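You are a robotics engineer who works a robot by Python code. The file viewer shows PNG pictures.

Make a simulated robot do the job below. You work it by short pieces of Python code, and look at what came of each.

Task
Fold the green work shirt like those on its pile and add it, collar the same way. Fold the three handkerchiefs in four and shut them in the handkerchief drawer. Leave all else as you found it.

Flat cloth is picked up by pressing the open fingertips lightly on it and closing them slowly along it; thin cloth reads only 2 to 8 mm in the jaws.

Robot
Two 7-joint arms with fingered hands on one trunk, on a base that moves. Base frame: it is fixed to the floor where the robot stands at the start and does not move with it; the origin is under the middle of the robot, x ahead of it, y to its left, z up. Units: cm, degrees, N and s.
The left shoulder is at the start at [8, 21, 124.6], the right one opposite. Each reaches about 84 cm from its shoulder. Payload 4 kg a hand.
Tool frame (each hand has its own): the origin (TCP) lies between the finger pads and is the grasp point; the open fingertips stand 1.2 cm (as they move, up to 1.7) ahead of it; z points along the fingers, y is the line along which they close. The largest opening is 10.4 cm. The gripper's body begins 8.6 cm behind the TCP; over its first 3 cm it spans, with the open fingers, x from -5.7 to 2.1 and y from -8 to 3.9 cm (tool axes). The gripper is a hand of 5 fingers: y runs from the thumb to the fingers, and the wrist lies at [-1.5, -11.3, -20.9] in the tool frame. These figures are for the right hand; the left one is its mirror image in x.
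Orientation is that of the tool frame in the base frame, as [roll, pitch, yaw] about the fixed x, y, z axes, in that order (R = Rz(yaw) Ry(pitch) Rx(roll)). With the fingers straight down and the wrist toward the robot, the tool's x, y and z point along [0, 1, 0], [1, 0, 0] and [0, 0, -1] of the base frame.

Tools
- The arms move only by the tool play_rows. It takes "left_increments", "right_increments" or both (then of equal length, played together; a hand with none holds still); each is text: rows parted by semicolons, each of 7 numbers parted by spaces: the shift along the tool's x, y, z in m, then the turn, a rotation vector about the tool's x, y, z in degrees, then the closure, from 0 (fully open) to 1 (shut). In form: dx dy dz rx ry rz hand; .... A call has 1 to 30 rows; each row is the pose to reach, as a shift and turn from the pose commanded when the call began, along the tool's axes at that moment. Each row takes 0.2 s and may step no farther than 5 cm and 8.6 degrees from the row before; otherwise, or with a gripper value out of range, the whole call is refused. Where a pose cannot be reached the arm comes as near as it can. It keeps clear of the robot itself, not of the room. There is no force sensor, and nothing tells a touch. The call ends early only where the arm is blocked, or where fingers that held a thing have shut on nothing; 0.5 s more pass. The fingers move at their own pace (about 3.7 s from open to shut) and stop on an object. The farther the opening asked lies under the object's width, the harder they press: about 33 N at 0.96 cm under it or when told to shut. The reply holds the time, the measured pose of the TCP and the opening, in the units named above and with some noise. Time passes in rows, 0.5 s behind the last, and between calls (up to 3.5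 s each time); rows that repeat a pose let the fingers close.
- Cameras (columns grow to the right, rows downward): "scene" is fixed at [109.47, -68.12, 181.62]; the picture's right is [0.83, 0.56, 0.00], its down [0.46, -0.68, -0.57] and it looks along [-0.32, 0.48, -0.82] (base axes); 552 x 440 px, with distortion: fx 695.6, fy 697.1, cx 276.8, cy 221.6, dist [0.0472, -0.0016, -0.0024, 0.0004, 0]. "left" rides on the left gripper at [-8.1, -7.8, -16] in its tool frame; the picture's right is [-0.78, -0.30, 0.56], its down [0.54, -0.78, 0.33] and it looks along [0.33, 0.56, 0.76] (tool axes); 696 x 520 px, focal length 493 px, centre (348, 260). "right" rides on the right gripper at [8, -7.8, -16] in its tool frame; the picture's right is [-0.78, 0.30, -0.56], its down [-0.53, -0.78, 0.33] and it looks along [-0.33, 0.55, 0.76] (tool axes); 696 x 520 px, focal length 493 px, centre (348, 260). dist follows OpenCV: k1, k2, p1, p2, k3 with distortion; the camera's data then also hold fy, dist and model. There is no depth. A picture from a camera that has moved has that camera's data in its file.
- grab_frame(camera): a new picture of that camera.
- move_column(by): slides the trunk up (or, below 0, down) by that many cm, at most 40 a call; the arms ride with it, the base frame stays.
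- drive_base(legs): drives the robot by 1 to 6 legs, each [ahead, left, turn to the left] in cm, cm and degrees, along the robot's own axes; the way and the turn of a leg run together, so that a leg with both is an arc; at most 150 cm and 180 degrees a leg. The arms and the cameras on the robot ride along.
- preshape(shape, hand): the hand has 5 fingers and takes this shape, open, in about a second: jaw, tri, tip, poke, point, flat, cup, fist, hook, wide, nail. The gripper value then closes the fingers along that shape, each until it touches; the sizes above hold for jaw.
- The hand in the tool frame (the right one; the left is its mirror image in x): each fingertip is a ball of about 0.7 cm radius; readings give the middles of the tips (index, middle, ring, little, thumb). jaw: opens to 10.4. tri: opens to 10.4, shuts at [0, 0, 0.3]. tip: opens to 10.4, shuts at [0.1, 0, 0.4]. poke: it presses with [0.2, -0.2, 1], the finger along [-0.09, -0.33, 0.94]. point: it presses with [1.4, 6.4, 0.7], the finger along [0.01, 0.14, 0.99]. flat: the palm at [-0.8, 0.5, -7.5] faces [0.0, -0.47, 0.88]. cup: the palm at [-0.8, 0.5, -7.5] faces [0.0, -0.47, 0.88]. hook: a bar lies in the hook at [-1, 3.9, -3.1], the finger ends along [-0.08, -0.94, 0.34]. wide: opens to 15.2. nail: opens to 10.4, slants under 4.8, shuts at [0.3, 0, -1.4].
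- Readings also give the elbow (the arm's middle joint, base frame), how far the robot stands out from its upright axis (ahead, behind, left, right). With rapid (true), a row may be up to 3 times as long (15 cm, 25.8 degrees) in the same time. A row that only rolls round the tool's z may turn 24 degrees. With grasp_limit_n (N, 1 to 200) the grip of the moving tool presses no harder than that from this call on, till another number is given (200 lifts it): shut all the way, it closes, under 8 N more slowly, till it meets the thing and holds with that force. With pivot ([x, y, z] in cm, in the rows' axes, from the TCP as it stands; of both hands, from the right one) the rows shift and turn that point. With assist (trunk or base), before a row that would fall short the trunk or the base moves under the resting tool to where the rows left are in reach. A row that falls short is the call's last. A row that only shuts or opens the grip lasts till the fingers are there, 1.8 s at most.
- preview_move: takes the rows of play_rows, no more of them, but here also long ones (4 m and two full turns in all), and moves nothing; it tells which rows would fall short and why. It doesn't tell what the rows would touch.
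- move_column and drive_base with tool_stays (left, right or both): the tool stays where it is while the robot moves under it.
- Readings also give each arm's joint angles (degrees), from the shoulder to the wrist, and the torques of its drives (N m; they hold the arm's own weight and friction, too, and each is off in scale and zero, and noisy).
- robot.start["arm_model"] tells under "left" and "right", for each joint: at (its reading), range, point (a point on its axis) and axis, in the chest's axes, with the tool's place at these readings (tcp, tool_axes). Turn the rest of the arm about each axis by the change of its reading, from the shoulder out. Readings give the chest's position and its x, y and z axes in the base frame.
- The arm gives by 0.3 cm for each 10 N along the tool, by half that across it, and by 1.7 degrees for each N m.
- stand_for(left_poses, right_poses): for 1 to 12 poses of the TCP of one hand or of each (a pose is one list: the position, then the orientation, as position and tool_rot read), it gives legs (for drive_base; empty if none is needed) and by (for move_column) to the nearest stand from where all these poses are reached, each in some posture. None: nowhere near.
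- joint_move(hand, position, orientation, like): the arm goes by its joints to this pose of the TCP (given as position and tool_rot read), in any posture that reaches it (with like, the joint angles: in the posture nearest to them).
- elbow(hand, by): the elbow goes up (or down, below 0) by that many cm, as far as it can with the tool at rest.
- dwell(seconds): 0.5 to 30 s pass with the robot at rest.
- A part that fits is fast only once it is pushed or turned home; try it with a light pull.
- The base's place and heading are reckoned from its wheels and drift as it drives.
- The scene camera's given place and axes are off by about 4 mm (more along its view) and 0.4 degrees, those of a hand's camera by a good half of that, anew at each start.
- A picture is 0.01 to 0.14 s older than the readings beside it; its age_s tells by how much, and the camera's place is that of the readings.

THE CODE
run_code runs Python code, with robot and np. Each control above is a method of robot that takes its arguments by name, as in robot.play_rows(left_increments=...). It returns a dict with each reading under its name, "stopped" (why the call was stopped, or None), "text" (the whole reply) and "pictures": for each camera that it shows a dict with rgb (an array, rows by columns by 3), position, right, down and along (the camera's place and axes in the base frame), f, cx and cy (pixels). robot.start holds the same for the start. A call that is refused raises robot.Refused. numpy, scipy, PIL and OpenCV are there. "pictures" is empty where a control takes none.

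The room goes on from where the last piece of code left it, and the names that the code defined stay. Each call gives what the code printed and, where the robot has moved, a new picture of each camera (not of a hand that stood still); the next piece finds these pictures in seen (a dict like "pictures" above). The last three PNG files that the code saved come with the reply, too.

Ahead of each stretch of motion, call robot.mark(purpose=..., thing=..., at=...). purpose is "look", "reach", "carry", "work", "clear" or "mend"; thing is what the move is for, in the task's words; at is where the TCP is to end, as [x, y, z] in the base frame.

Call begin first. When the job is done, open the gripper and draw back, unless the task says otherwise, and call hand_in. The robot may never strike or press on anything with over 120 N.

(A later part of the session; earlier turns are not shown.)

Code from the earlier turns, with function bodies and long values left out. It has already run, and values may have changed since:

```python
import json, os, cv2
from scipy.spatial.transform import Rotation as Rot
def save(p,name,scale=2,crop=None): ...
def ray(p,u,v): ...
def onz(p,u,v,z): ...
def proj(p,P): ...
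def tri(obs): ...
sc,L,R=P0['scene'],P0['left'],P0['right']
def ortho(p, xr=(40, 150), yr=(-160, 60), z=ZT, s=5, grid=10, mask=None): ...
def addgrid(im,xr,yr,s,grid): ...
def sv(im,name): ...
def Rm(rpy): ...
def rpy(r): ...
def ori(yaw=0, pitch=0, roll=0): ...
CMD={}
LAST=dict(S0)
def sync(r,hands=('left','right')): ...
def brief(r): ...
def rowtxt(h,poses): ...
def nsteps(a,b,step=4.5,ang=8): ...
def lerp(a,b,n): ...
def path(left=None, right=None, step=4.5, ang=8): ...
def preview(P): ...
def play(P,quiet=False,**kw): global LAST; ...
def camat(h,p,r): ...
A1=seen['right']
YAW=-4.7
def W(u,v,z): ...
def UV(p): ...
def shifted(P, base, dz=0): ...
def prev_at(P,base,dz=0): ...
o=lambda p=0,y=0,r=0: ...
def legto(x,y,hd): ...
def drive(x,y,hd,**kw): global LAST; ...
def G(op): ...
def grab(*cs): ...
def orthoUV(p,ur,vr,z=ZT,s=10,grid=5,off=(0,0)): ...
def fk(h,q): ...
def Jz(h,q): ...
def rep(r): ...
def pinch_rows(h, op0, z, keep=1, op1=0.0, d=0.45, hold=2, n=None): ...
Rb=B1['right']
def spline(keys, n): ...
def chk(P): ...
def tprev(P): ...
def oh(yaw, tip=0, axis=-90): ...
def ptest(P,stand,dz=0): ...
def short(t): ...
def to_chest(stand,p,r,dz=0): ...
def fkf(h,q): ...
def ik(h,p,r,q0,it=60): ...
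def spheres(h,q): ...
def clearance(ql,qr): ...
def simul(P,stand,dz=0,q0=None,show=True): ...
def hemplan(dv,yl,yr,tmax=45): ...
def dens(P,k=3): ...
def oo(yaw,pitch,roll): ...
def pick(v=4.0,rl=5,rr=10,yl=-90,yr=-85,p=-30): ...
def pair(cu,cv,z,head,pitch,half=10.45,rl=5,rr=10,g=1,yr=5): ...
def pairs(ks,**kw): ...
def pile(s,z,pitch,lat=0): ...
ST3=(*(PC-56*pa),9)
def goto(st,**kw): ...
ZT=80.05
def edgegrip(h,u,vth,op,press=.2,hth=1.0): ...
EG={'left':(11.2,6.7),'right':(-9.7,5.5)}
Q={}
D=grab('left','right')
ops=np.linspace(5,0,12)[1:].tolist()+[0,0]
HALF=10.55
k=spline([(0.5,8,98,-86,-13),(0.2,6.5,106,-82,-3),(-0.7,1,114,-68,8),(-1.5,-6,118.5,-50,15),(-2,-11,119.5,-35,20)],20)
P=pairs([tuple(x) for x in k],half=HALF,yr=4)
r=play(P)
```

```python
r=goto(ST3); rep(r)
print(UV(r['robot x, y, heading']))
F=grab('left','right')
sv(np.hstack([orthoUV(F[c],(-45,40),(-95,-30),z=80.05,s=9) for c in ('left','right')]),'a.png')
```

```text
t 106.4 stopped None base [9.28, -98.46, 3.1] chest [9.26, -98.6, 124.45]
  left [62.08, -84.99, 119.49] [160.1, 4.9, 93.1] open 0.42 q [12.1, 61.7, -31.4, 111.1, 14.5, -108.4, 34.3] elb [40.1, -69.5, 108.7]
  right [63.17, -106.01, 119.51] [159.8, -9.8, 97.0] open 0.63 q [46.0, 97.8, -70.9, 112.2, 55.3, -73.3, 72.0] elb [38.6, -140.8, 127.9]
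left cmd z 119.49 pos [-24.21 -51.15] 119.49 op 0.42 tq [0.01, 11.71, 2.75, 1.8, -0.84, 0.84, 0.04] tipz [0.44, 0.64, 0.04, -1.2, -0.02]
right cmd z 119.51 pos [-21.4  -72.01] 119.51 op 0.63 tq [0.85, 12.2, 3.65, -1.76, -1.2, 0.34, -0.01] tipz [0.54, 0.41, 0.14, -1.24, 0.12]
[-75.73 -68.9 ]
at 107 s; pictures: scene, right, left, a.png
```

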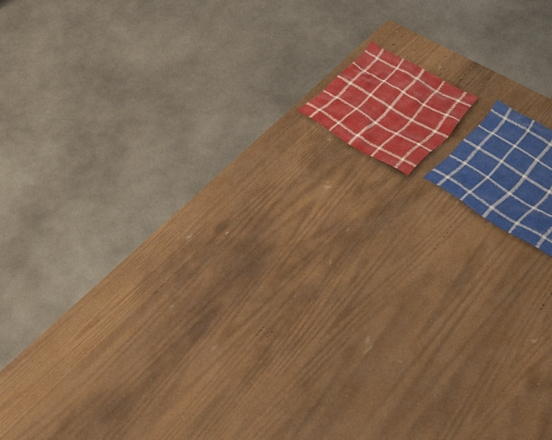

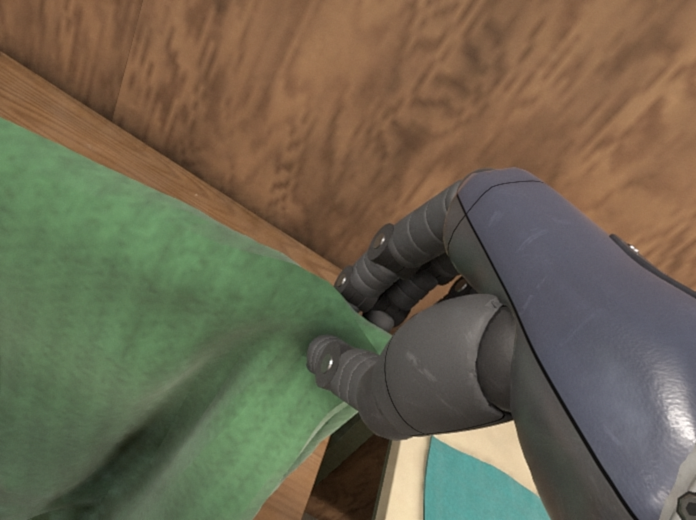

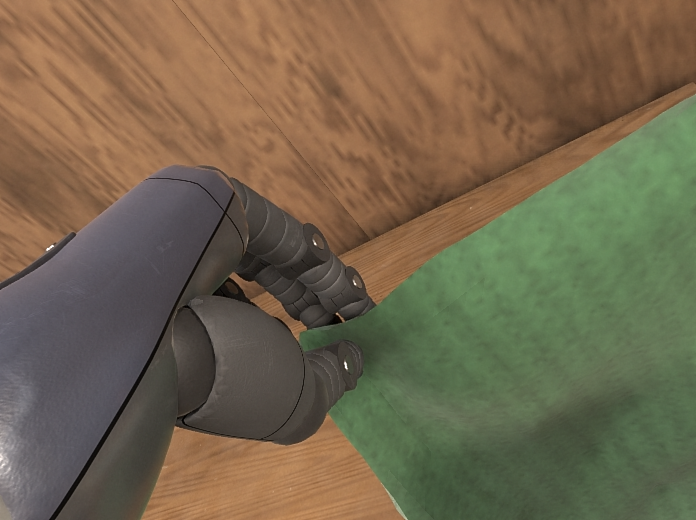

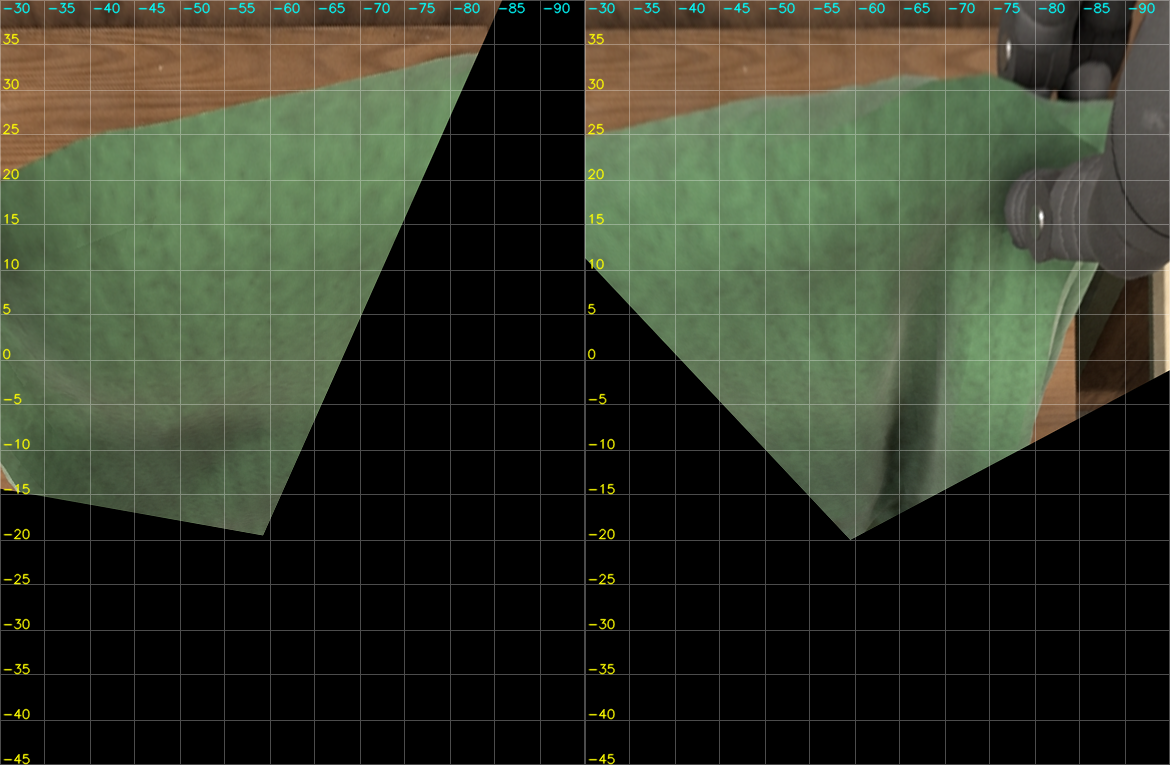

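```python
PC=np.array([-18.7,-59.0])
cu,cv=(UV(CMD['left'][0])+UV(CMD['right'][0]))/2; print(cu,cv)
k=list(spline([(cu,cv,119.5,7.8,20),pile(10,120,23),pile(22.5,118.5,27)],12))
k+=list(spline([pile(22.5,118.5,27),pile(20.3,115,27),pile(15.5,112,28),pile(8,106.3,32),pile(0,99.5,37),pile(-8,92,45)],24))
P=pairs([tuple(x) for x in k],half=HALF,yr=4)
chk(P); assert tprev(P)
r=play({h:P[h][:12] for h in P},quiet=True); rep(r)
D=grab('left','right'); sv(np.hstack([D['left']['rgb'],D['right']['rgb']]),'a.png')
PL=P
```

```text
-22.805 -61.58
left max step 2.47 max turn 1.82 min z 92.0
right max step 2.59 max turn 1.82 min z 92.0
left cmd z 118.50 pos [  1.9  -45.09] 118.49 op 0.42 tq [0.94, 16.96, 2.14, 5.5, -0.76, 1.03, 0.04] tipz [0.44, 0.64, 0.04, -1.2, -0.02]
right cmd z 118.50 pos [  5.3  -65.94] 118.47 op 0.45 tq [1.14, 21.1, 2.78, 0.77, -0.75, 0.99, 0.06] tipz [0.54, 0.36, 0.08, -1.2, 0.12]
at 111 s; pictures: scene, right, left, a.png
```

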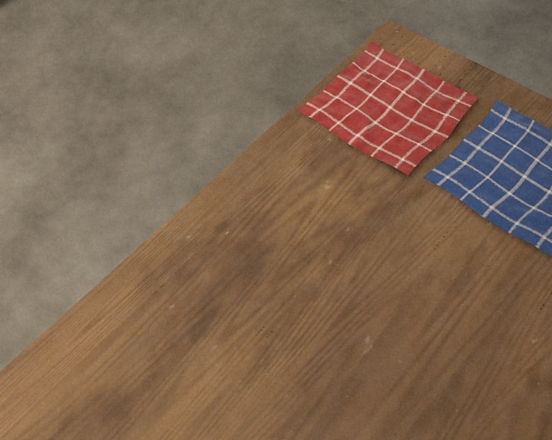

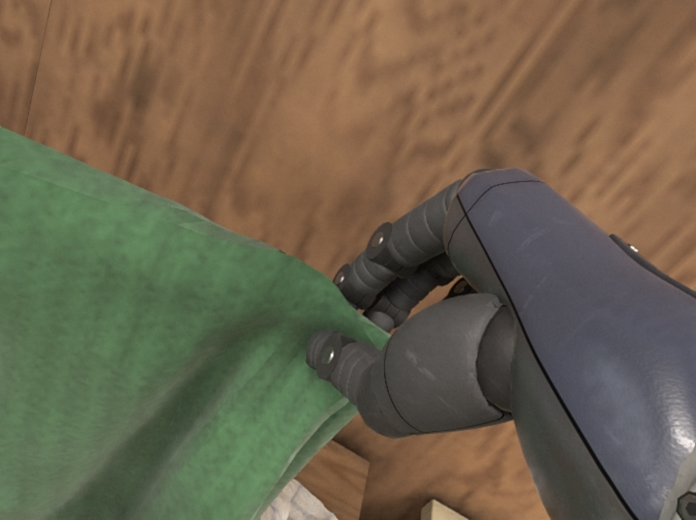

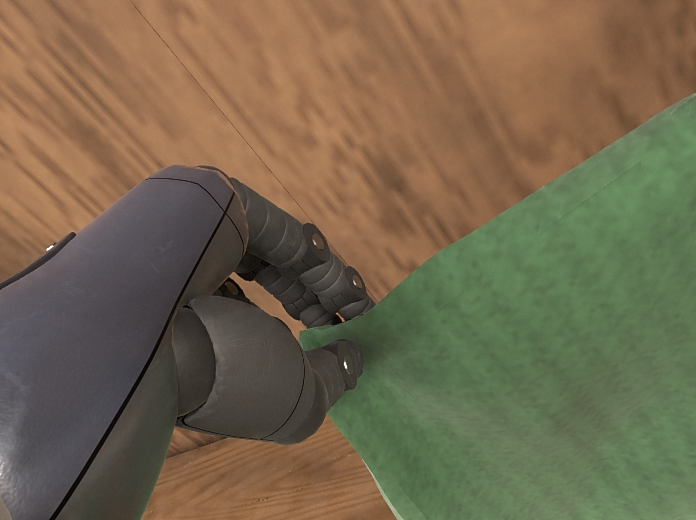

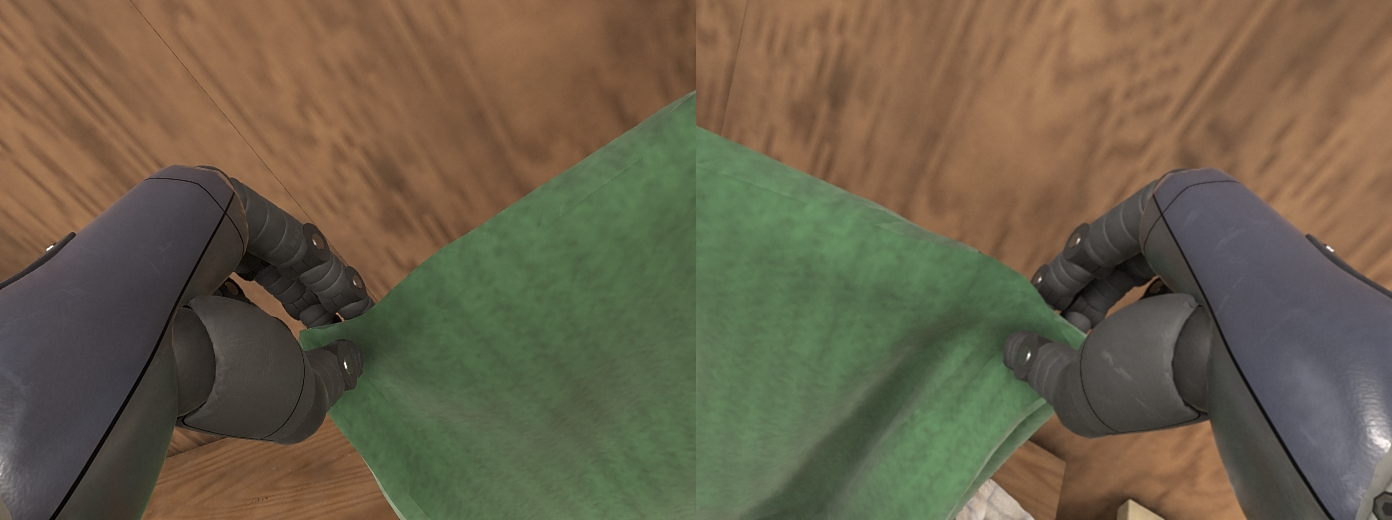

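```python
P={h:PL[h][12:] for h in PL}
r=play(P); rep(r)
F=grab('left','right')
```

```text
t 118.1 stopped None base [9.28, -98.48, 3.1] chest [9.05, -98.79, 124.46]
  left [58.12, -83.49, 91.98] [135.2, 4.8, 94.5] open 0.42 q [31.2, -20.6, -37.0, 106.3, -42.7, -9.1, 35.8] elb [5.1, -83.1, 96.9]
  right [59.73, -104.52, 91.98] [135.0, -10.1, 98.3] open 0.36 q [66.6, 39.3, -126.8, 104.4, -56.6, -54.2, 107.0] elb [25.5, -137.8, 102.0]
left cmd z 92.00 pos [-28.28 -49.98] 91.98 op 0.42 tq [-0.31, 1.28, -0.41, 7.38, -0.16, 0.85, -0.04] tipz [0.48, 0.52, 0.04, -1.2, -0.09]
right cmd z 92.00 pos [-24.95 -70.8 ] 91.98 op 0.36 tq [0.04, 6.84, 2.6, 5.59, -1.15, -0.36, 0.05] tipz [0.46, 0.37, 0.03, -1.16, 0.19]
at 118 s; pictures: scene, right, left
```

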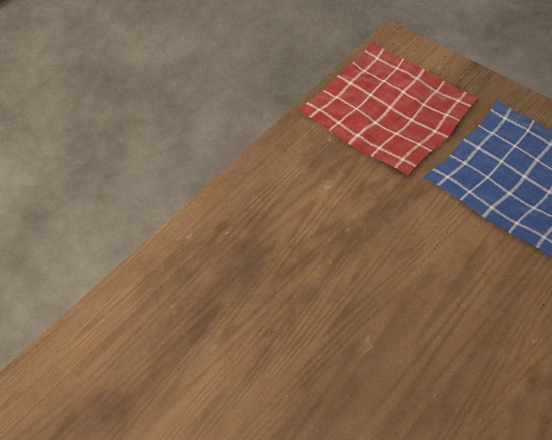

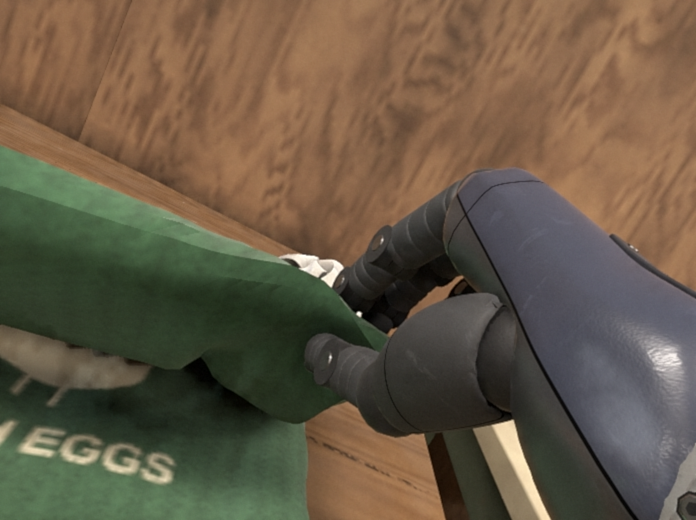

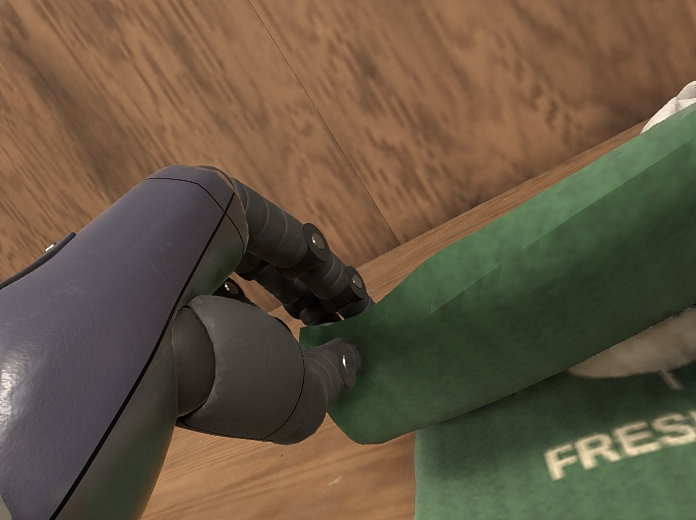

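```python
F=grab('left','right')
sv(np.hstack([orthoUV(F[c],(-42,8),(-85,-40),z=82.8,s=10) for c in ('left','right')]+[orthoUV(A1,(-42,8),(-85,-40),z=82.8,s=10)]),'a.png')
print({h:(UV(CMD[h][0]),CMD[h][0][2],CMD[h][2]) for h in CMD})
```

```text
{'left': (array([-28.25, -49.83]), np.float64(92.00000000000001), 1), 'right': (array([-24.95, -70.67]), np.float64(92.00000000000001), 1)}
at 122 s; pictures: a.png
```

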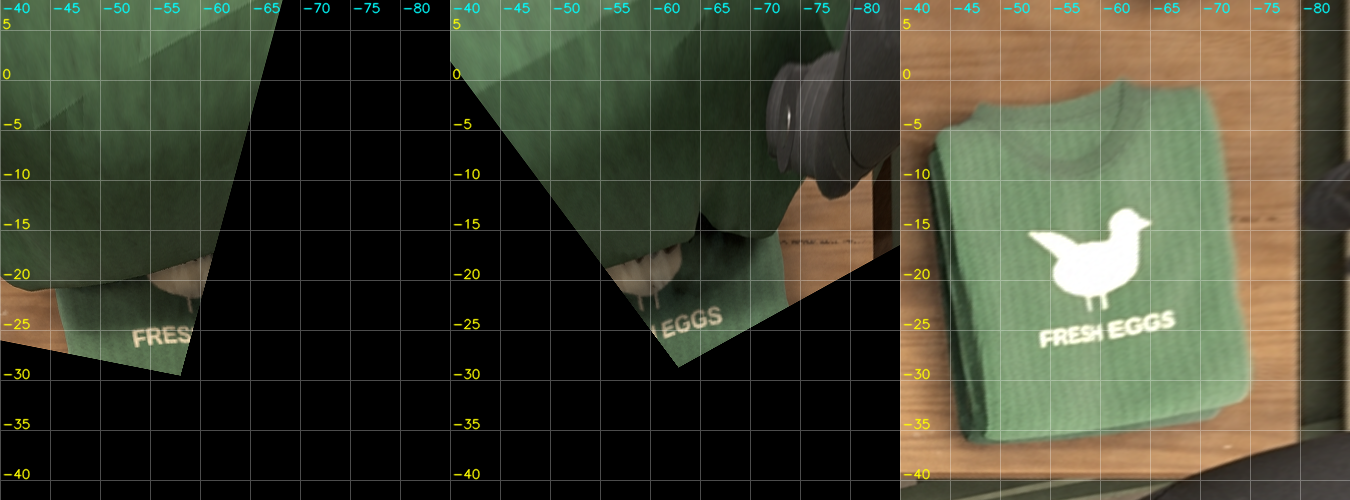

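```python
k=list(spline([pile(-8,92,45),pile(-11.7,88.5,52),pile(-14.3,85.5,57)],8))
P=pairs([tuple(x) for x in k],half=HALF,yr=4)
chk(P); assert tprev(P); r=play(P); rep(r)
```

```text
left max step 1.34 max turn 1.87 min z 85.5
right max step 1.34 max turn 1.87 min z 85.5
right hand would fall short: row 8 (row 8: joint 3 at its end (1 is at the shoulder); short by 0.5 cm and 0.0 degrees; another posture of the arm reaches the last pose; with assist the robot looks for a place from which the rows are in reach)
Traceback (most recent call last):
  File "code48", line 4, in <module>
    chk(P); assert tprev(P); r=play(P); rep(r)
                   ~~~~~^^^
AssertionError
at 126 s; pictures: scene
```

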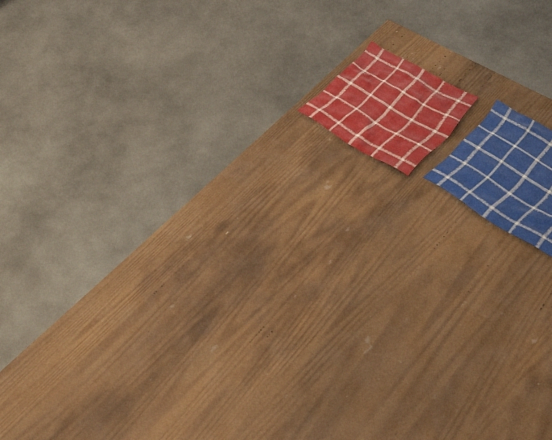

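```python
k=list(spline([pile(-8,92,45),pile(-11.7,88.5,48),pile(-14.3,85.3,50)],8))
P=pairs([tuple(x) for x in k],half=HALF,yr=4)
chk(P); assert tprev(P); r=play(P); rep(r)
```

```text
left max step 1.33 max turn 0.81 min z 85.3
right max step 1.33 max turn 0.81 min z 85.3
t 132.4 stopped None base [9.28, -98.48, 3.1] chest [9.12, -98.7, 124.5]
  left [51.93, -83.88, 85.32] [130.2, 4.8, 94.3] open 0.45 q [-13.6, -26.0, -8.5, 95.7, -127.5, -28.5, 133.2] elb [1.1, -74.3, 98.4]
  right [53.56, -104.89, 85.28] [129.9, -9.9, 98.2] open 0.36 q [61.9, 40.3, -146.6, 94.0, -71.6, -74.5, 129.3] elb [27.9, -137.5, 102.7]
left cmd z 85.30 pos [-34.42 -50.87] 85.32 op 0.45 tq [0.81, -0.75, -0.02, 6.91, -0.38, -0.82, -0.07] tipz [0.48, 0.52, 0.04, -1.2, -0.09]
right cmd z 85.30 pos [-31.07 -71.68] 85.28 op 0.36 tq [0.8, 6.32, 1.6, 5.26, -0.81, -0.85, -0.06] tipz [0.46, 0.37, 0.11, -1.16, 0.19]
at 132 s; pictures: scene, right, left
```

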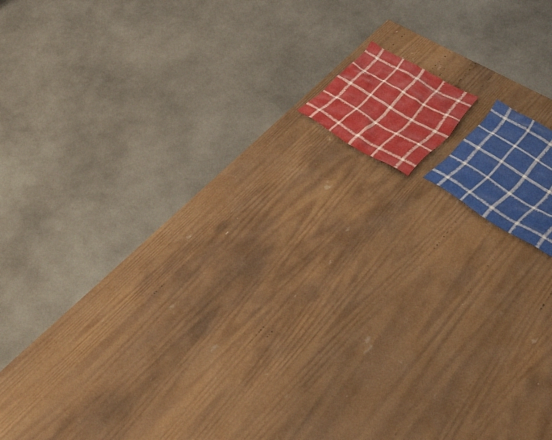

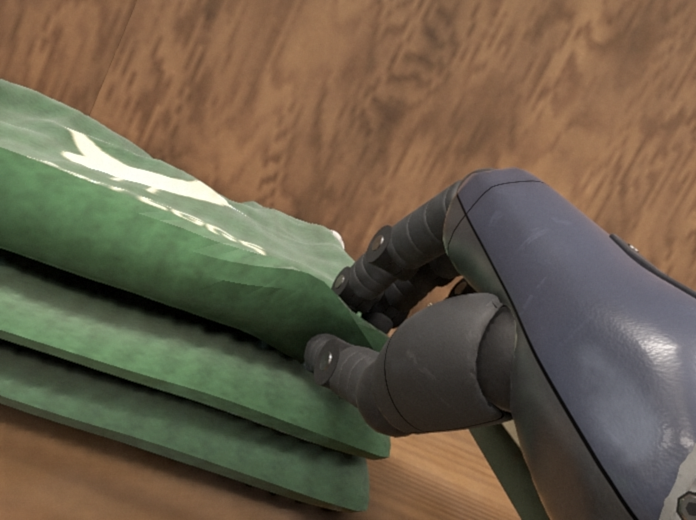

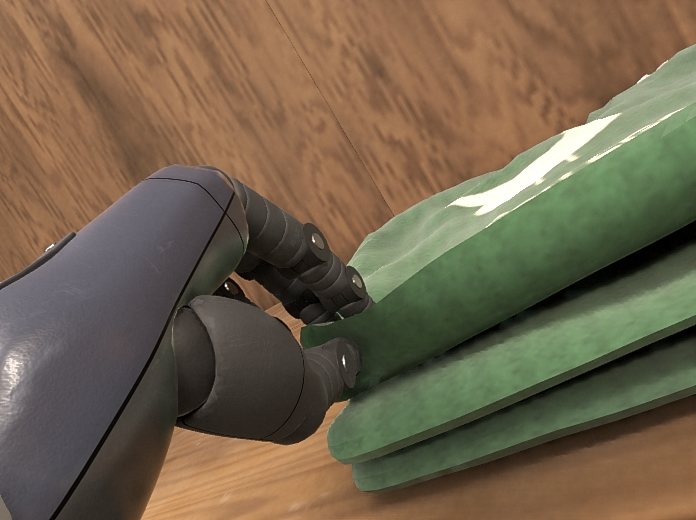

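```python
robot.mark(purpose='clear',thing='green work shirt on its pile',at=W(*pile(-10,102,5)[:3]).round(1).tolist())
def relkey(s,z,p,op):
    sep=op+1.5; a=np.radians(p)
    return pile(s+sep/2*np.cos(a)-.25*np.sin(a),z+sep/2*np.sin(a)+.25*np.cos(a),p),op
keys=[(-14.72,84.4,50,0.4),(-14.9,84.4,50,2.6),(-16,84.4,47,4.6),(-18,85.2,42,5),(-19,88.5,33,5),(-17.5,95,18,5),(-14,102,3,5)]
k=spline(keys,24)
P={'left':[],'right':[]}
for x in k:
    kk,op=relkey(*x); op=min(op,5)
    l,r_=pair(*kk,half=HALF,yr=4,g=G(op)); P['left'].append(l); P['right'].append(r_)
chk(P); print([round(x[2],2) for x in P['left']]); assert tprev(P); r=play(P)
F=grab('left','right')
sv(np.hstack([orthoUV(F[c],(-42,35),(-88,-35),z=84.5,s=10) for c in ('left','right')]),'a.png')
```

```text
left max step 1.83 max turn 3.97 min z 85.5
right max step 1.83 max turn 3.97 min z 85.5
[0.91, 0.86, 0.8, 0.75, 0.69, 0.64, 0.59, 0.56, 0.54, 0.52, 0.52, 0.52, 0.52, 0.52, 0.52, 0.52, 0.52, 0.52, 0.52, 0.52, 0.52, 0.52, 0.52, 0.52]
t 138.2 stopped None base [9.28, -98.48, 3.1] chest [9.25, -98.73, 124.48]
  left [55.39, -83.67, 102.45] [177.3, 4.8, 94.3] open 4.95 q [-11.9, 26.9, 0.1, 118.7, -4.8, -105.6, 11.7] elb [27.4, -79.1, 96.8]
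  right [57.0, -104.68, 102.46] [177.1, -10.1, 98.1] open 4.95 q [45.4, 76.3, -86.7, 116.4, 45.9, -74.1, 70.7] elb [38.3, -140.2, 117.3]
at 138 s; pictures: scene, right, left, a.png
```

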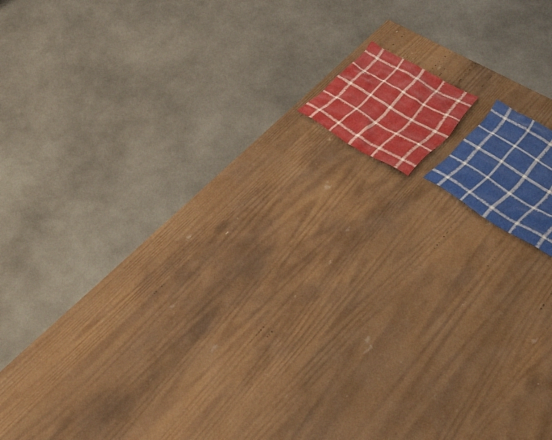

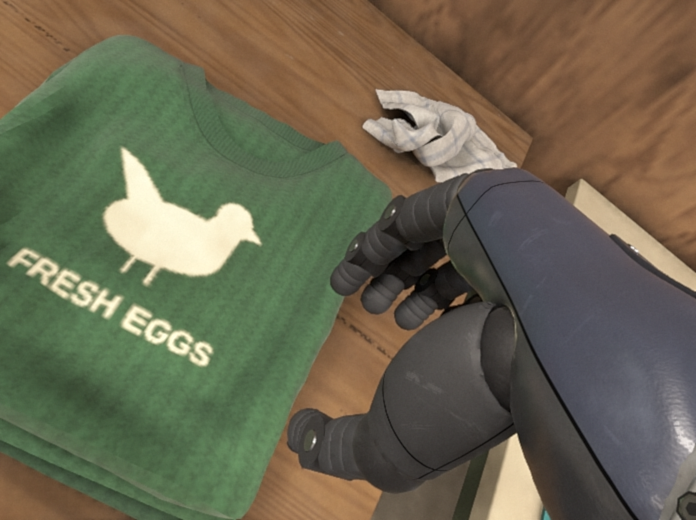

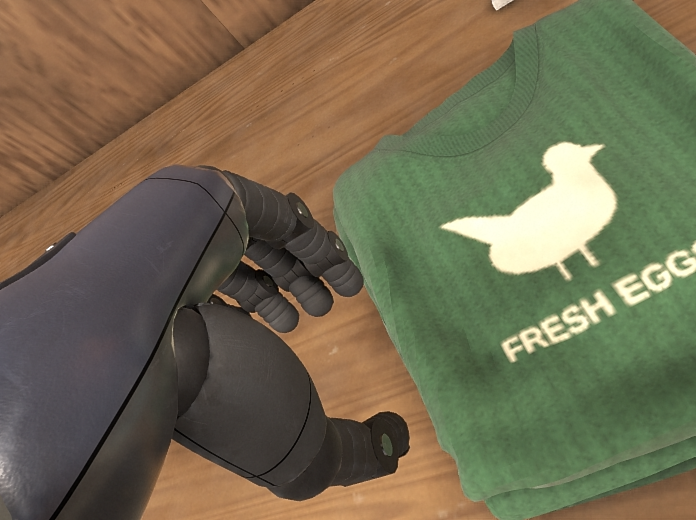

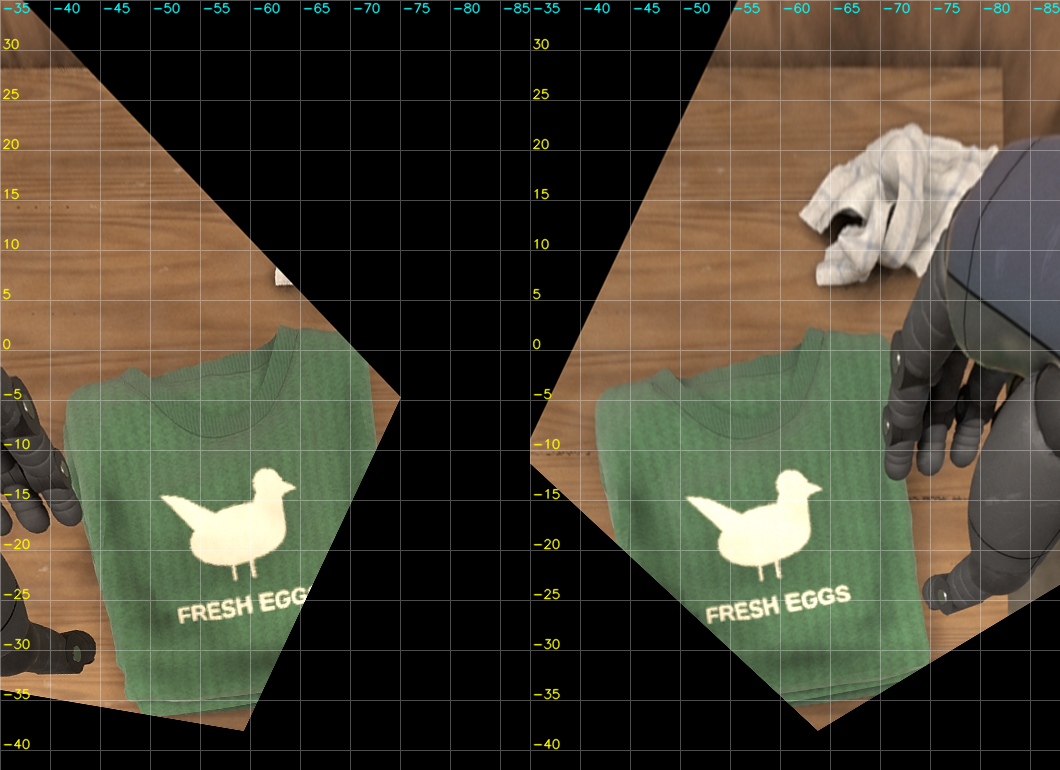

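```python
H1=F['right']
print(tri([(F['left'],604,146),(F['right'],262,243)]),tri([(F['left'],441,225),(F['right'],122,148)]),tri([(F['left'],387,136),(F['right'],186,64)]))
save(Rb,'a.png',7,(10,160,175,285)); save(H1,'b.png',7,(355,80,525,195))
print(Rb['position'],H1['position'])
```

```text
(array([ 70.55, -98.96,  85.64]), array([0.09, 0.09])) (array([ 70.36, -86.09,  86.27]), array([0.07, 0.07])) (array([ 79.34, -85.2 ,  88.94]), array([0.17, 0.17]))
[ 67.25 -70.67 134.34] [  47.65 -100.87  119.24]
at 138 s; pictures: a.png, b.png
```

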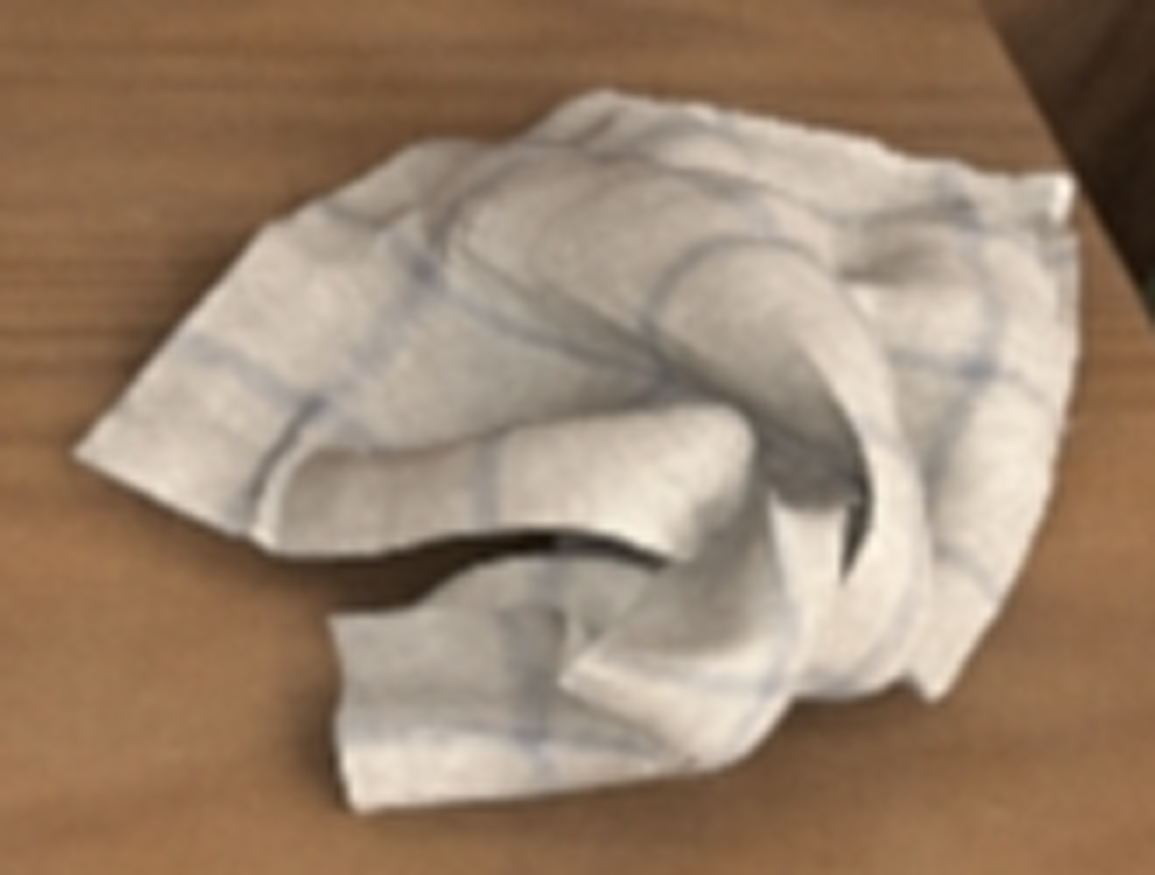

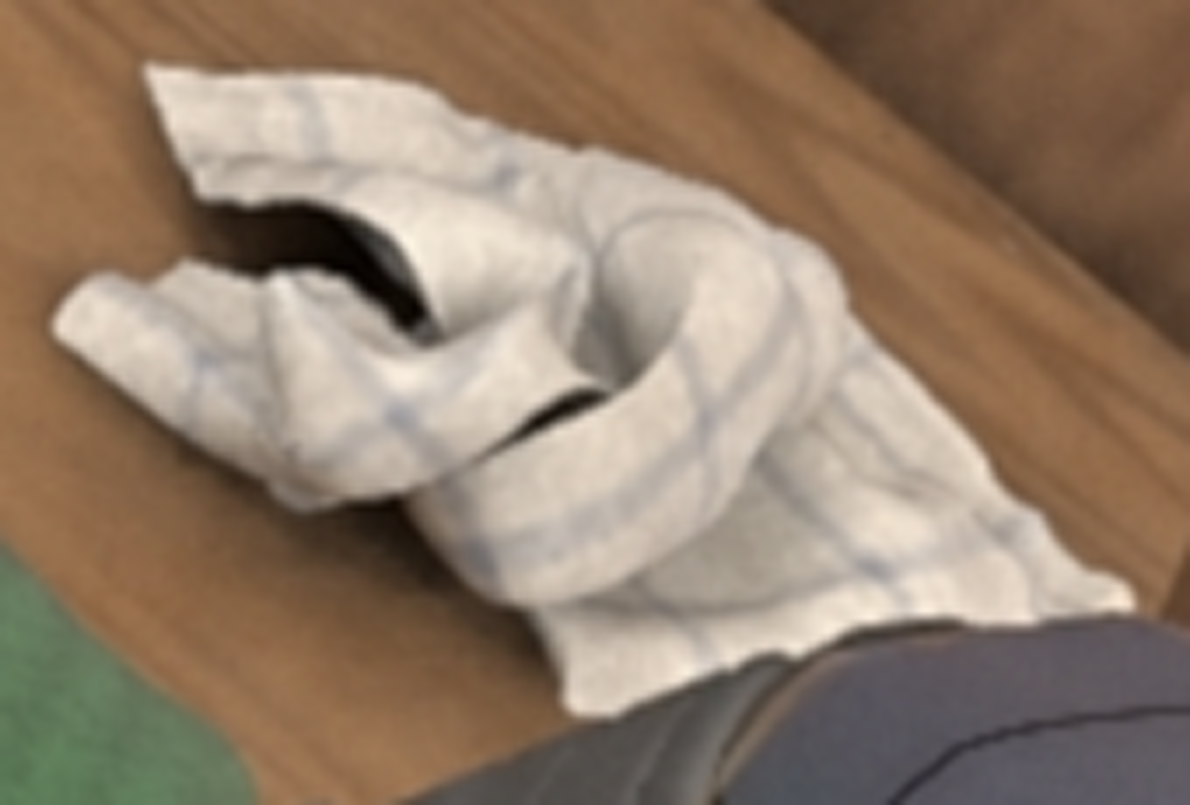

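```python
def sweep(pa_,pb_,ur,vr,zs,s=6,win=13):
    best=None
    C=[]
    for z in zs:
        a=orthoUV(pa_,ur,vr,z=z,s=s,grid=0).astype('f4').mean(2); b=orthoUV(pb_,ur,vr,z=z,s=s,grid=0).astype('f4').mean(2)
        m=(a>1)&(b>1)
        f=lambda x: cv2.GaussianBlur(x,(0,0),win/3)
        a=cv2.GaussianBlur(a,(0,0),.7);b=cv2.GaussianBlur(b,(0,0),.7)
        a=a-cv2.GaussianBlur(a,(0,0),4);b=b-cv2.GaussianBlur(b,(0,0),4)
        c=f(a*b)/np.sqrt(f(a*a)*f(b*b)+1e-2); c[~m]=-1; C.append(c)
    C=np.array(C); return np.array(zs)[C.argmax(0)],C.max(0)
zs=np.arange(79.5,91,.25)
Hh,Cc=sweep(F['left'],F['right'],(-38,6),(-78,-38),zs,s=12,win=24)
im=cv2.applyColorMap(((Hh-79.5)/11.5*255).astype('u1'),cv2.COLORMAP_JET)[:,:,::-1].copy(); im[Cc<.35]=0
sv(np.hstack([addgrid(im,(-38,6),(-78,-38),12,5),orthoUV(F['right'],(-38,6),(-78,-38),z=85.7,s=12)]),'a.png')
for u in (-3,-6,-10,-15,-20,-25,-30): print(u,[float(Hh[int((6-u)*12),int((-38-v)*12)]) for v in (-45,-48,-52,-56,-60,-64,-68)])
def px(a,off,s): return (off[0]+a[0]/s,off[1]+a[1]/s)
for nm,a,b in [('A',(75,455),(145,66)),('B',(330,620),(185,260)),('B2',(352,808),(52,325)),('C',(935,698),(568,712)),('D',(1072,178),(1130,590)),('tip',(562,683),(275,272))]:
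    X,e=tri([(Rb,*px(a,(10,160),7)),(H1,*px(b,(355,80),7))]); print(nm,UV(X),X[2],e)
```

```text
-3 [86.0, 85.75, 87.25, 87.75, 84.5, 85.5, 86.25]
-6 [88.0, 86.25, 89.25, 85.25, 84.75, 85.75, 85.75]
-10 [86.5, 86.25, 85.75, 85.5, 85.75, 86.25, 85.25]
-15 [86.5, 85.25, 86.25, 86.0, 86.75, 86.0, 85.25]
-20 [86.5, 85.25, 85.25, 85.25, 86.25, 86.25, 80.0]
-25 [79.5, 79.5, 85.0, 85.25, 85.75, 85.5, 79.5]
-30 [79.5, 79.5, 79.5, 85.5, 84.75, 79.5, 79.5]
A [ 19.92 -61.43] 80.49 [0.37 0.37]
B [ 16.21 -64.41] 80.33 [0.33 0.33]
B2 [ 12.27 -63.43] 80.37 [0.33 0.33]
C [ 13.43 -74.98] 79.99 [0.32 0.32]
D [ 25.85 -83.14] 81.52 [0.33 0.33]
tip [ 12.3  -65.92] 83.93 [0.11 0.11]
at 138 s; pictures: a.png
```

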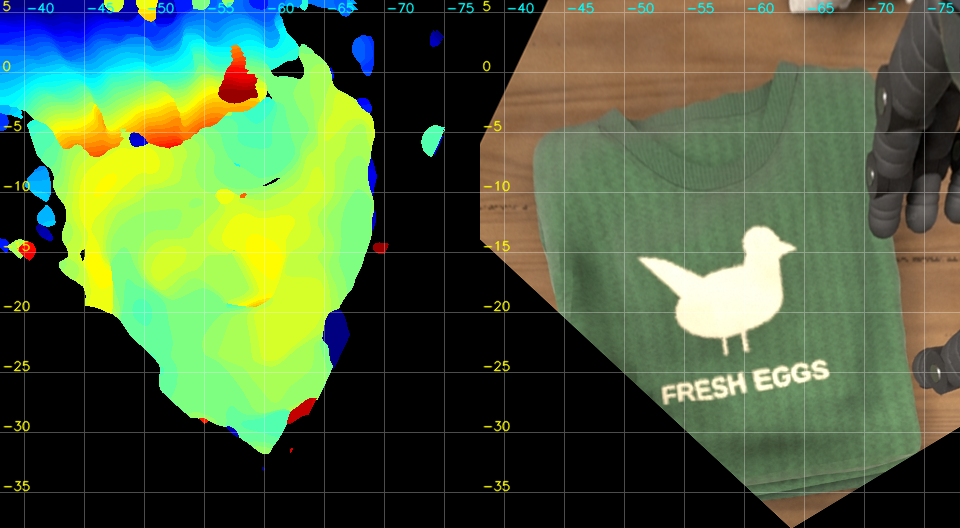

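```python
def tipdown(yaw): return ori(YAW+yaw,1)
def cornerTCP(c,inward,op,margin=1.3):
    # TCP so that the outer tip is 'margin' inside the corner along the inward heading
    a=np.radians(inward); d=np.array([np.cos(a),np.sin(a)]); return np.array(c)+d*(margin+(op+1.5)/2)
OPH=3.0
cA=cornerTCP((19.9,-61.4),-80,OPH); cD=cornerTCP((25.9,-83.1),125,OPH); print(cA,cD)
P={'left':[(W(*cA,z),tipdown(-75),.7) for z in (92,81,95,110)],'right':[(W(*cD,z),tipdown(-55),.7) for z in (92,81,95,110)]}
for st in [(-44,-46,-5),(-44,-46,-12),(-43,-47,-5)]:
    print(st,[(round(float(e),1),float(c[0]),c[1],c[2]) for e,c in simul(P,st,show=False)]); print('   ',short(ptest(dens(P,6),st)))
sv(np.hstack([cv2.resize(A1['rgb'][380:500,180:340],None,fx=4,fy=4),cv2.resize(R['rgb'][400:520,390:550],None,fx=4,fy=4)]),'a.png')
```

```text
[ 20.51645103 -64.89606752] [ 23.86380365 -80.19201024]
(-44, -46, -5) [(11.0, -0.5, 'fing', 'cam'), (24.0, -3.3, 'fing', 'cam'), (5.1, 0.8, 'fing', 'cam'), (1.7, 3.2, 'hand', 'cam')]
    [('left hand', 'row 1, 2, 3, 4, 5, 6, 7, 8, 9, 10, 11, 12, 13, 14, 19', 'joint 4 at its end (1 is at the shoulder)', 'short by 1.0 cm and 2.0')]
(-44, -46, -12) [(0.0, 4.0, 'hand', 'cam'), (14.0, -3.4, 'hand', 'cam'), (0.0, 4.0, 'hand', 'cam'), (0.0, 4.0, 'hand', 'cam')]
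    [('left hand', 'row 5, 6, 7, 8', 'joint 4 at its end (1 is at the shoulder)', 'short by 1.0 cm and 0.0' | 'right hand', 'row 6, 7, 8', 'joint 4 at its end (1 is at the shoulder)', 'short by 1.0 cm and 0.0')]
(-43, -47, -5) [(0.0, 4.0, 'hand', 'cam'), (15.7, -3.4, 'fing', 'cam'), (0.0, 4.0, 'hand', 'cam'), (0.0, 4.0, 'hand', 'cam')]
    [('left hand', 'row 3, 4, 5, 6, 7, 8, 9, 10', 'joint 4 at its end (1 is at the shoulder)', 'short by 1.9 cm and 0.0')]
at 138 s; pictures: scene, a.png
```

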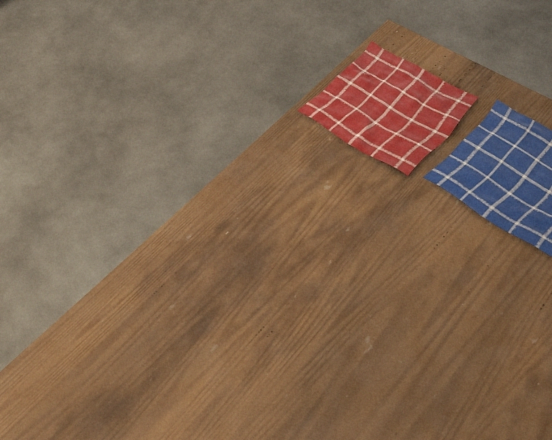

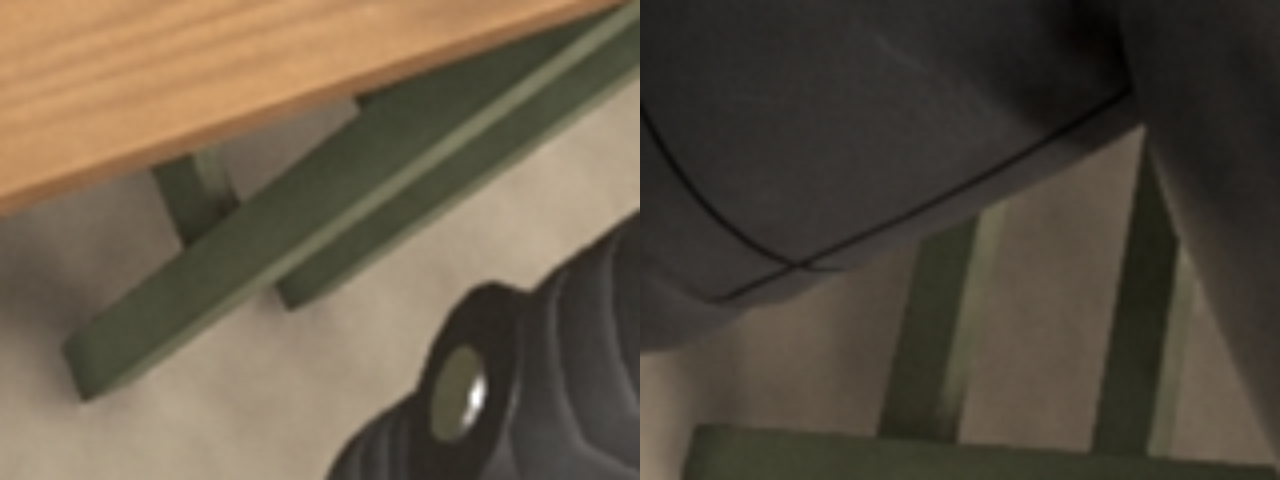

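```python
P={'left':[(W(21,-64.2,z),tipdown(-45),.7) for z in (92,81,95)],'right':[(W(22.3,-81,z),tipdown(-10),.7) for z in (92,81,95)]}
for st in [(-44,-48,-10),(-45,-48,-12),(-43.5,-48,-12)]:
    print(st,[(round(float(e),1),float(c[0]),c[1],c[2]) for e,c in simul(P,st,show=False)]); print('   ',short(ptest(dens(P,8),st)))
```

```text
(-44, -48, -10) [(0.0, 4.1, 'cam', 'cam'), (0.0, 4.1, 'cam', 'cam'), (0.0, 4.1, 'cam', 'cam')]
    OK
(-45, -48, -12) [(0.0, 4.1, 'cam', 'cam'), (0.0, 4.1, 'cam', 'cam'), (0.0, 4.1, 'cam', 'cam')]
    OK
(-43.5, -48, -12) [(0.0, 4.1, 'cam', 'cam'), (0.0, 4.1, 'cam', 'cam'), (0.0, 4.1, 'cam', 'cam')]
    OK
at 138 s; pictures: scene
```

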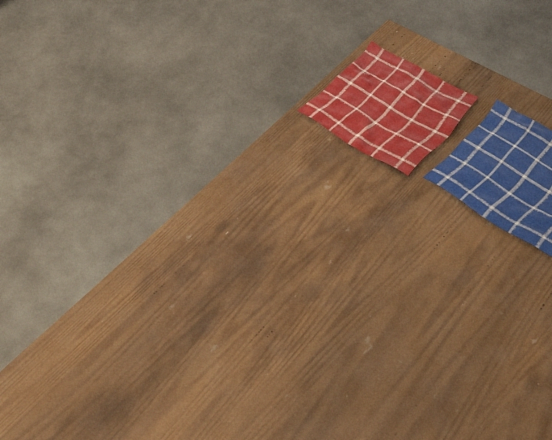

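```python
def route(sts,**kw):
    global LAST
    keep=LAST; legs=[]; cur=dict(LAST)
    for st in sts:
        b=W(st[0],st[1],0); LAST=cur; legs.append(legto(b[0],b[1],YAW+st[2])); cur={'robot x, y, heading':[b[0],b[1],YAW+st[2]]}
    LAST=keep
    r=robot.drive_base(legs=legs,**kw); LAST=r; sync(r); brief(r); print('stand',UV(r['robot x, y, heading']),round(r['robot x, y, heading'][2]-YAW,1))
    if r['stopped']: print(r['text'])
    return r
robot.mark(purpose='reach',thing='white handkerchief, two corners',at=W(21,-64.2,81).round(1).tolist())
r=route([(-62,-49,-6),(-44.5,-48,-11)])
P=path(left=[(W(20.5,-63.5,89),tipdown(-45),G(OPH))],right=[(W(22,-80.5,89),tipdown(-10),G(OPH))],step=3.5)
if tprev(P): r=play(P)
F=grab('left','right')
sv(np.hstack([orthoUV(F[c],(5,35),(-90,-55),z=80.4,s=19) for c in ('left','right')]),'a.png')
```

```text
t 141.7 stopped None base [41.75, -80.5, -15.4] chest [42.2, -80.3, 124.48]
  left [90.77, -81.01, 102.36] [177.2, 4.8, 75.4] open 4.95 q [-11.9, 26.8, 0.0, 118.6, -4.8, -105.3, 11.7] elb [65.6, -67.5, 96.8]
  right [85.49, -101.4, 102.35] [176.9, -10.1, 79.2] open 4.95 q [45.4, 76.2, -86.9, 116.4, 45.7, -74.0, 70.7] elb [56.2, -129.0, 117.3]
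stand [-44.84 -48.34] -10.7
t 143.9 stopped None base [41.76, -80.5, -15.4] chest [42.3, -80.4, 124.45]
  left [105.54, -101.0, 89.05] [179.1, -0.1, 40.1] open 3.12 q [-15.9, 52.7, -5.0, 43.9, 14.4, -59.7, -17.2] elb [74.6, -73.8, 104.7]
  right [105.65, -118.05, 89.0] [179.2, -0.1, 75.3] open 3.27 q [23.9, 72.3, -88.4, 46.3, 56.5, -44.8, 32.2] elb [64.6, -122.3, 115.3]
at 144 s; pictures: scene, right, left, a.png
```

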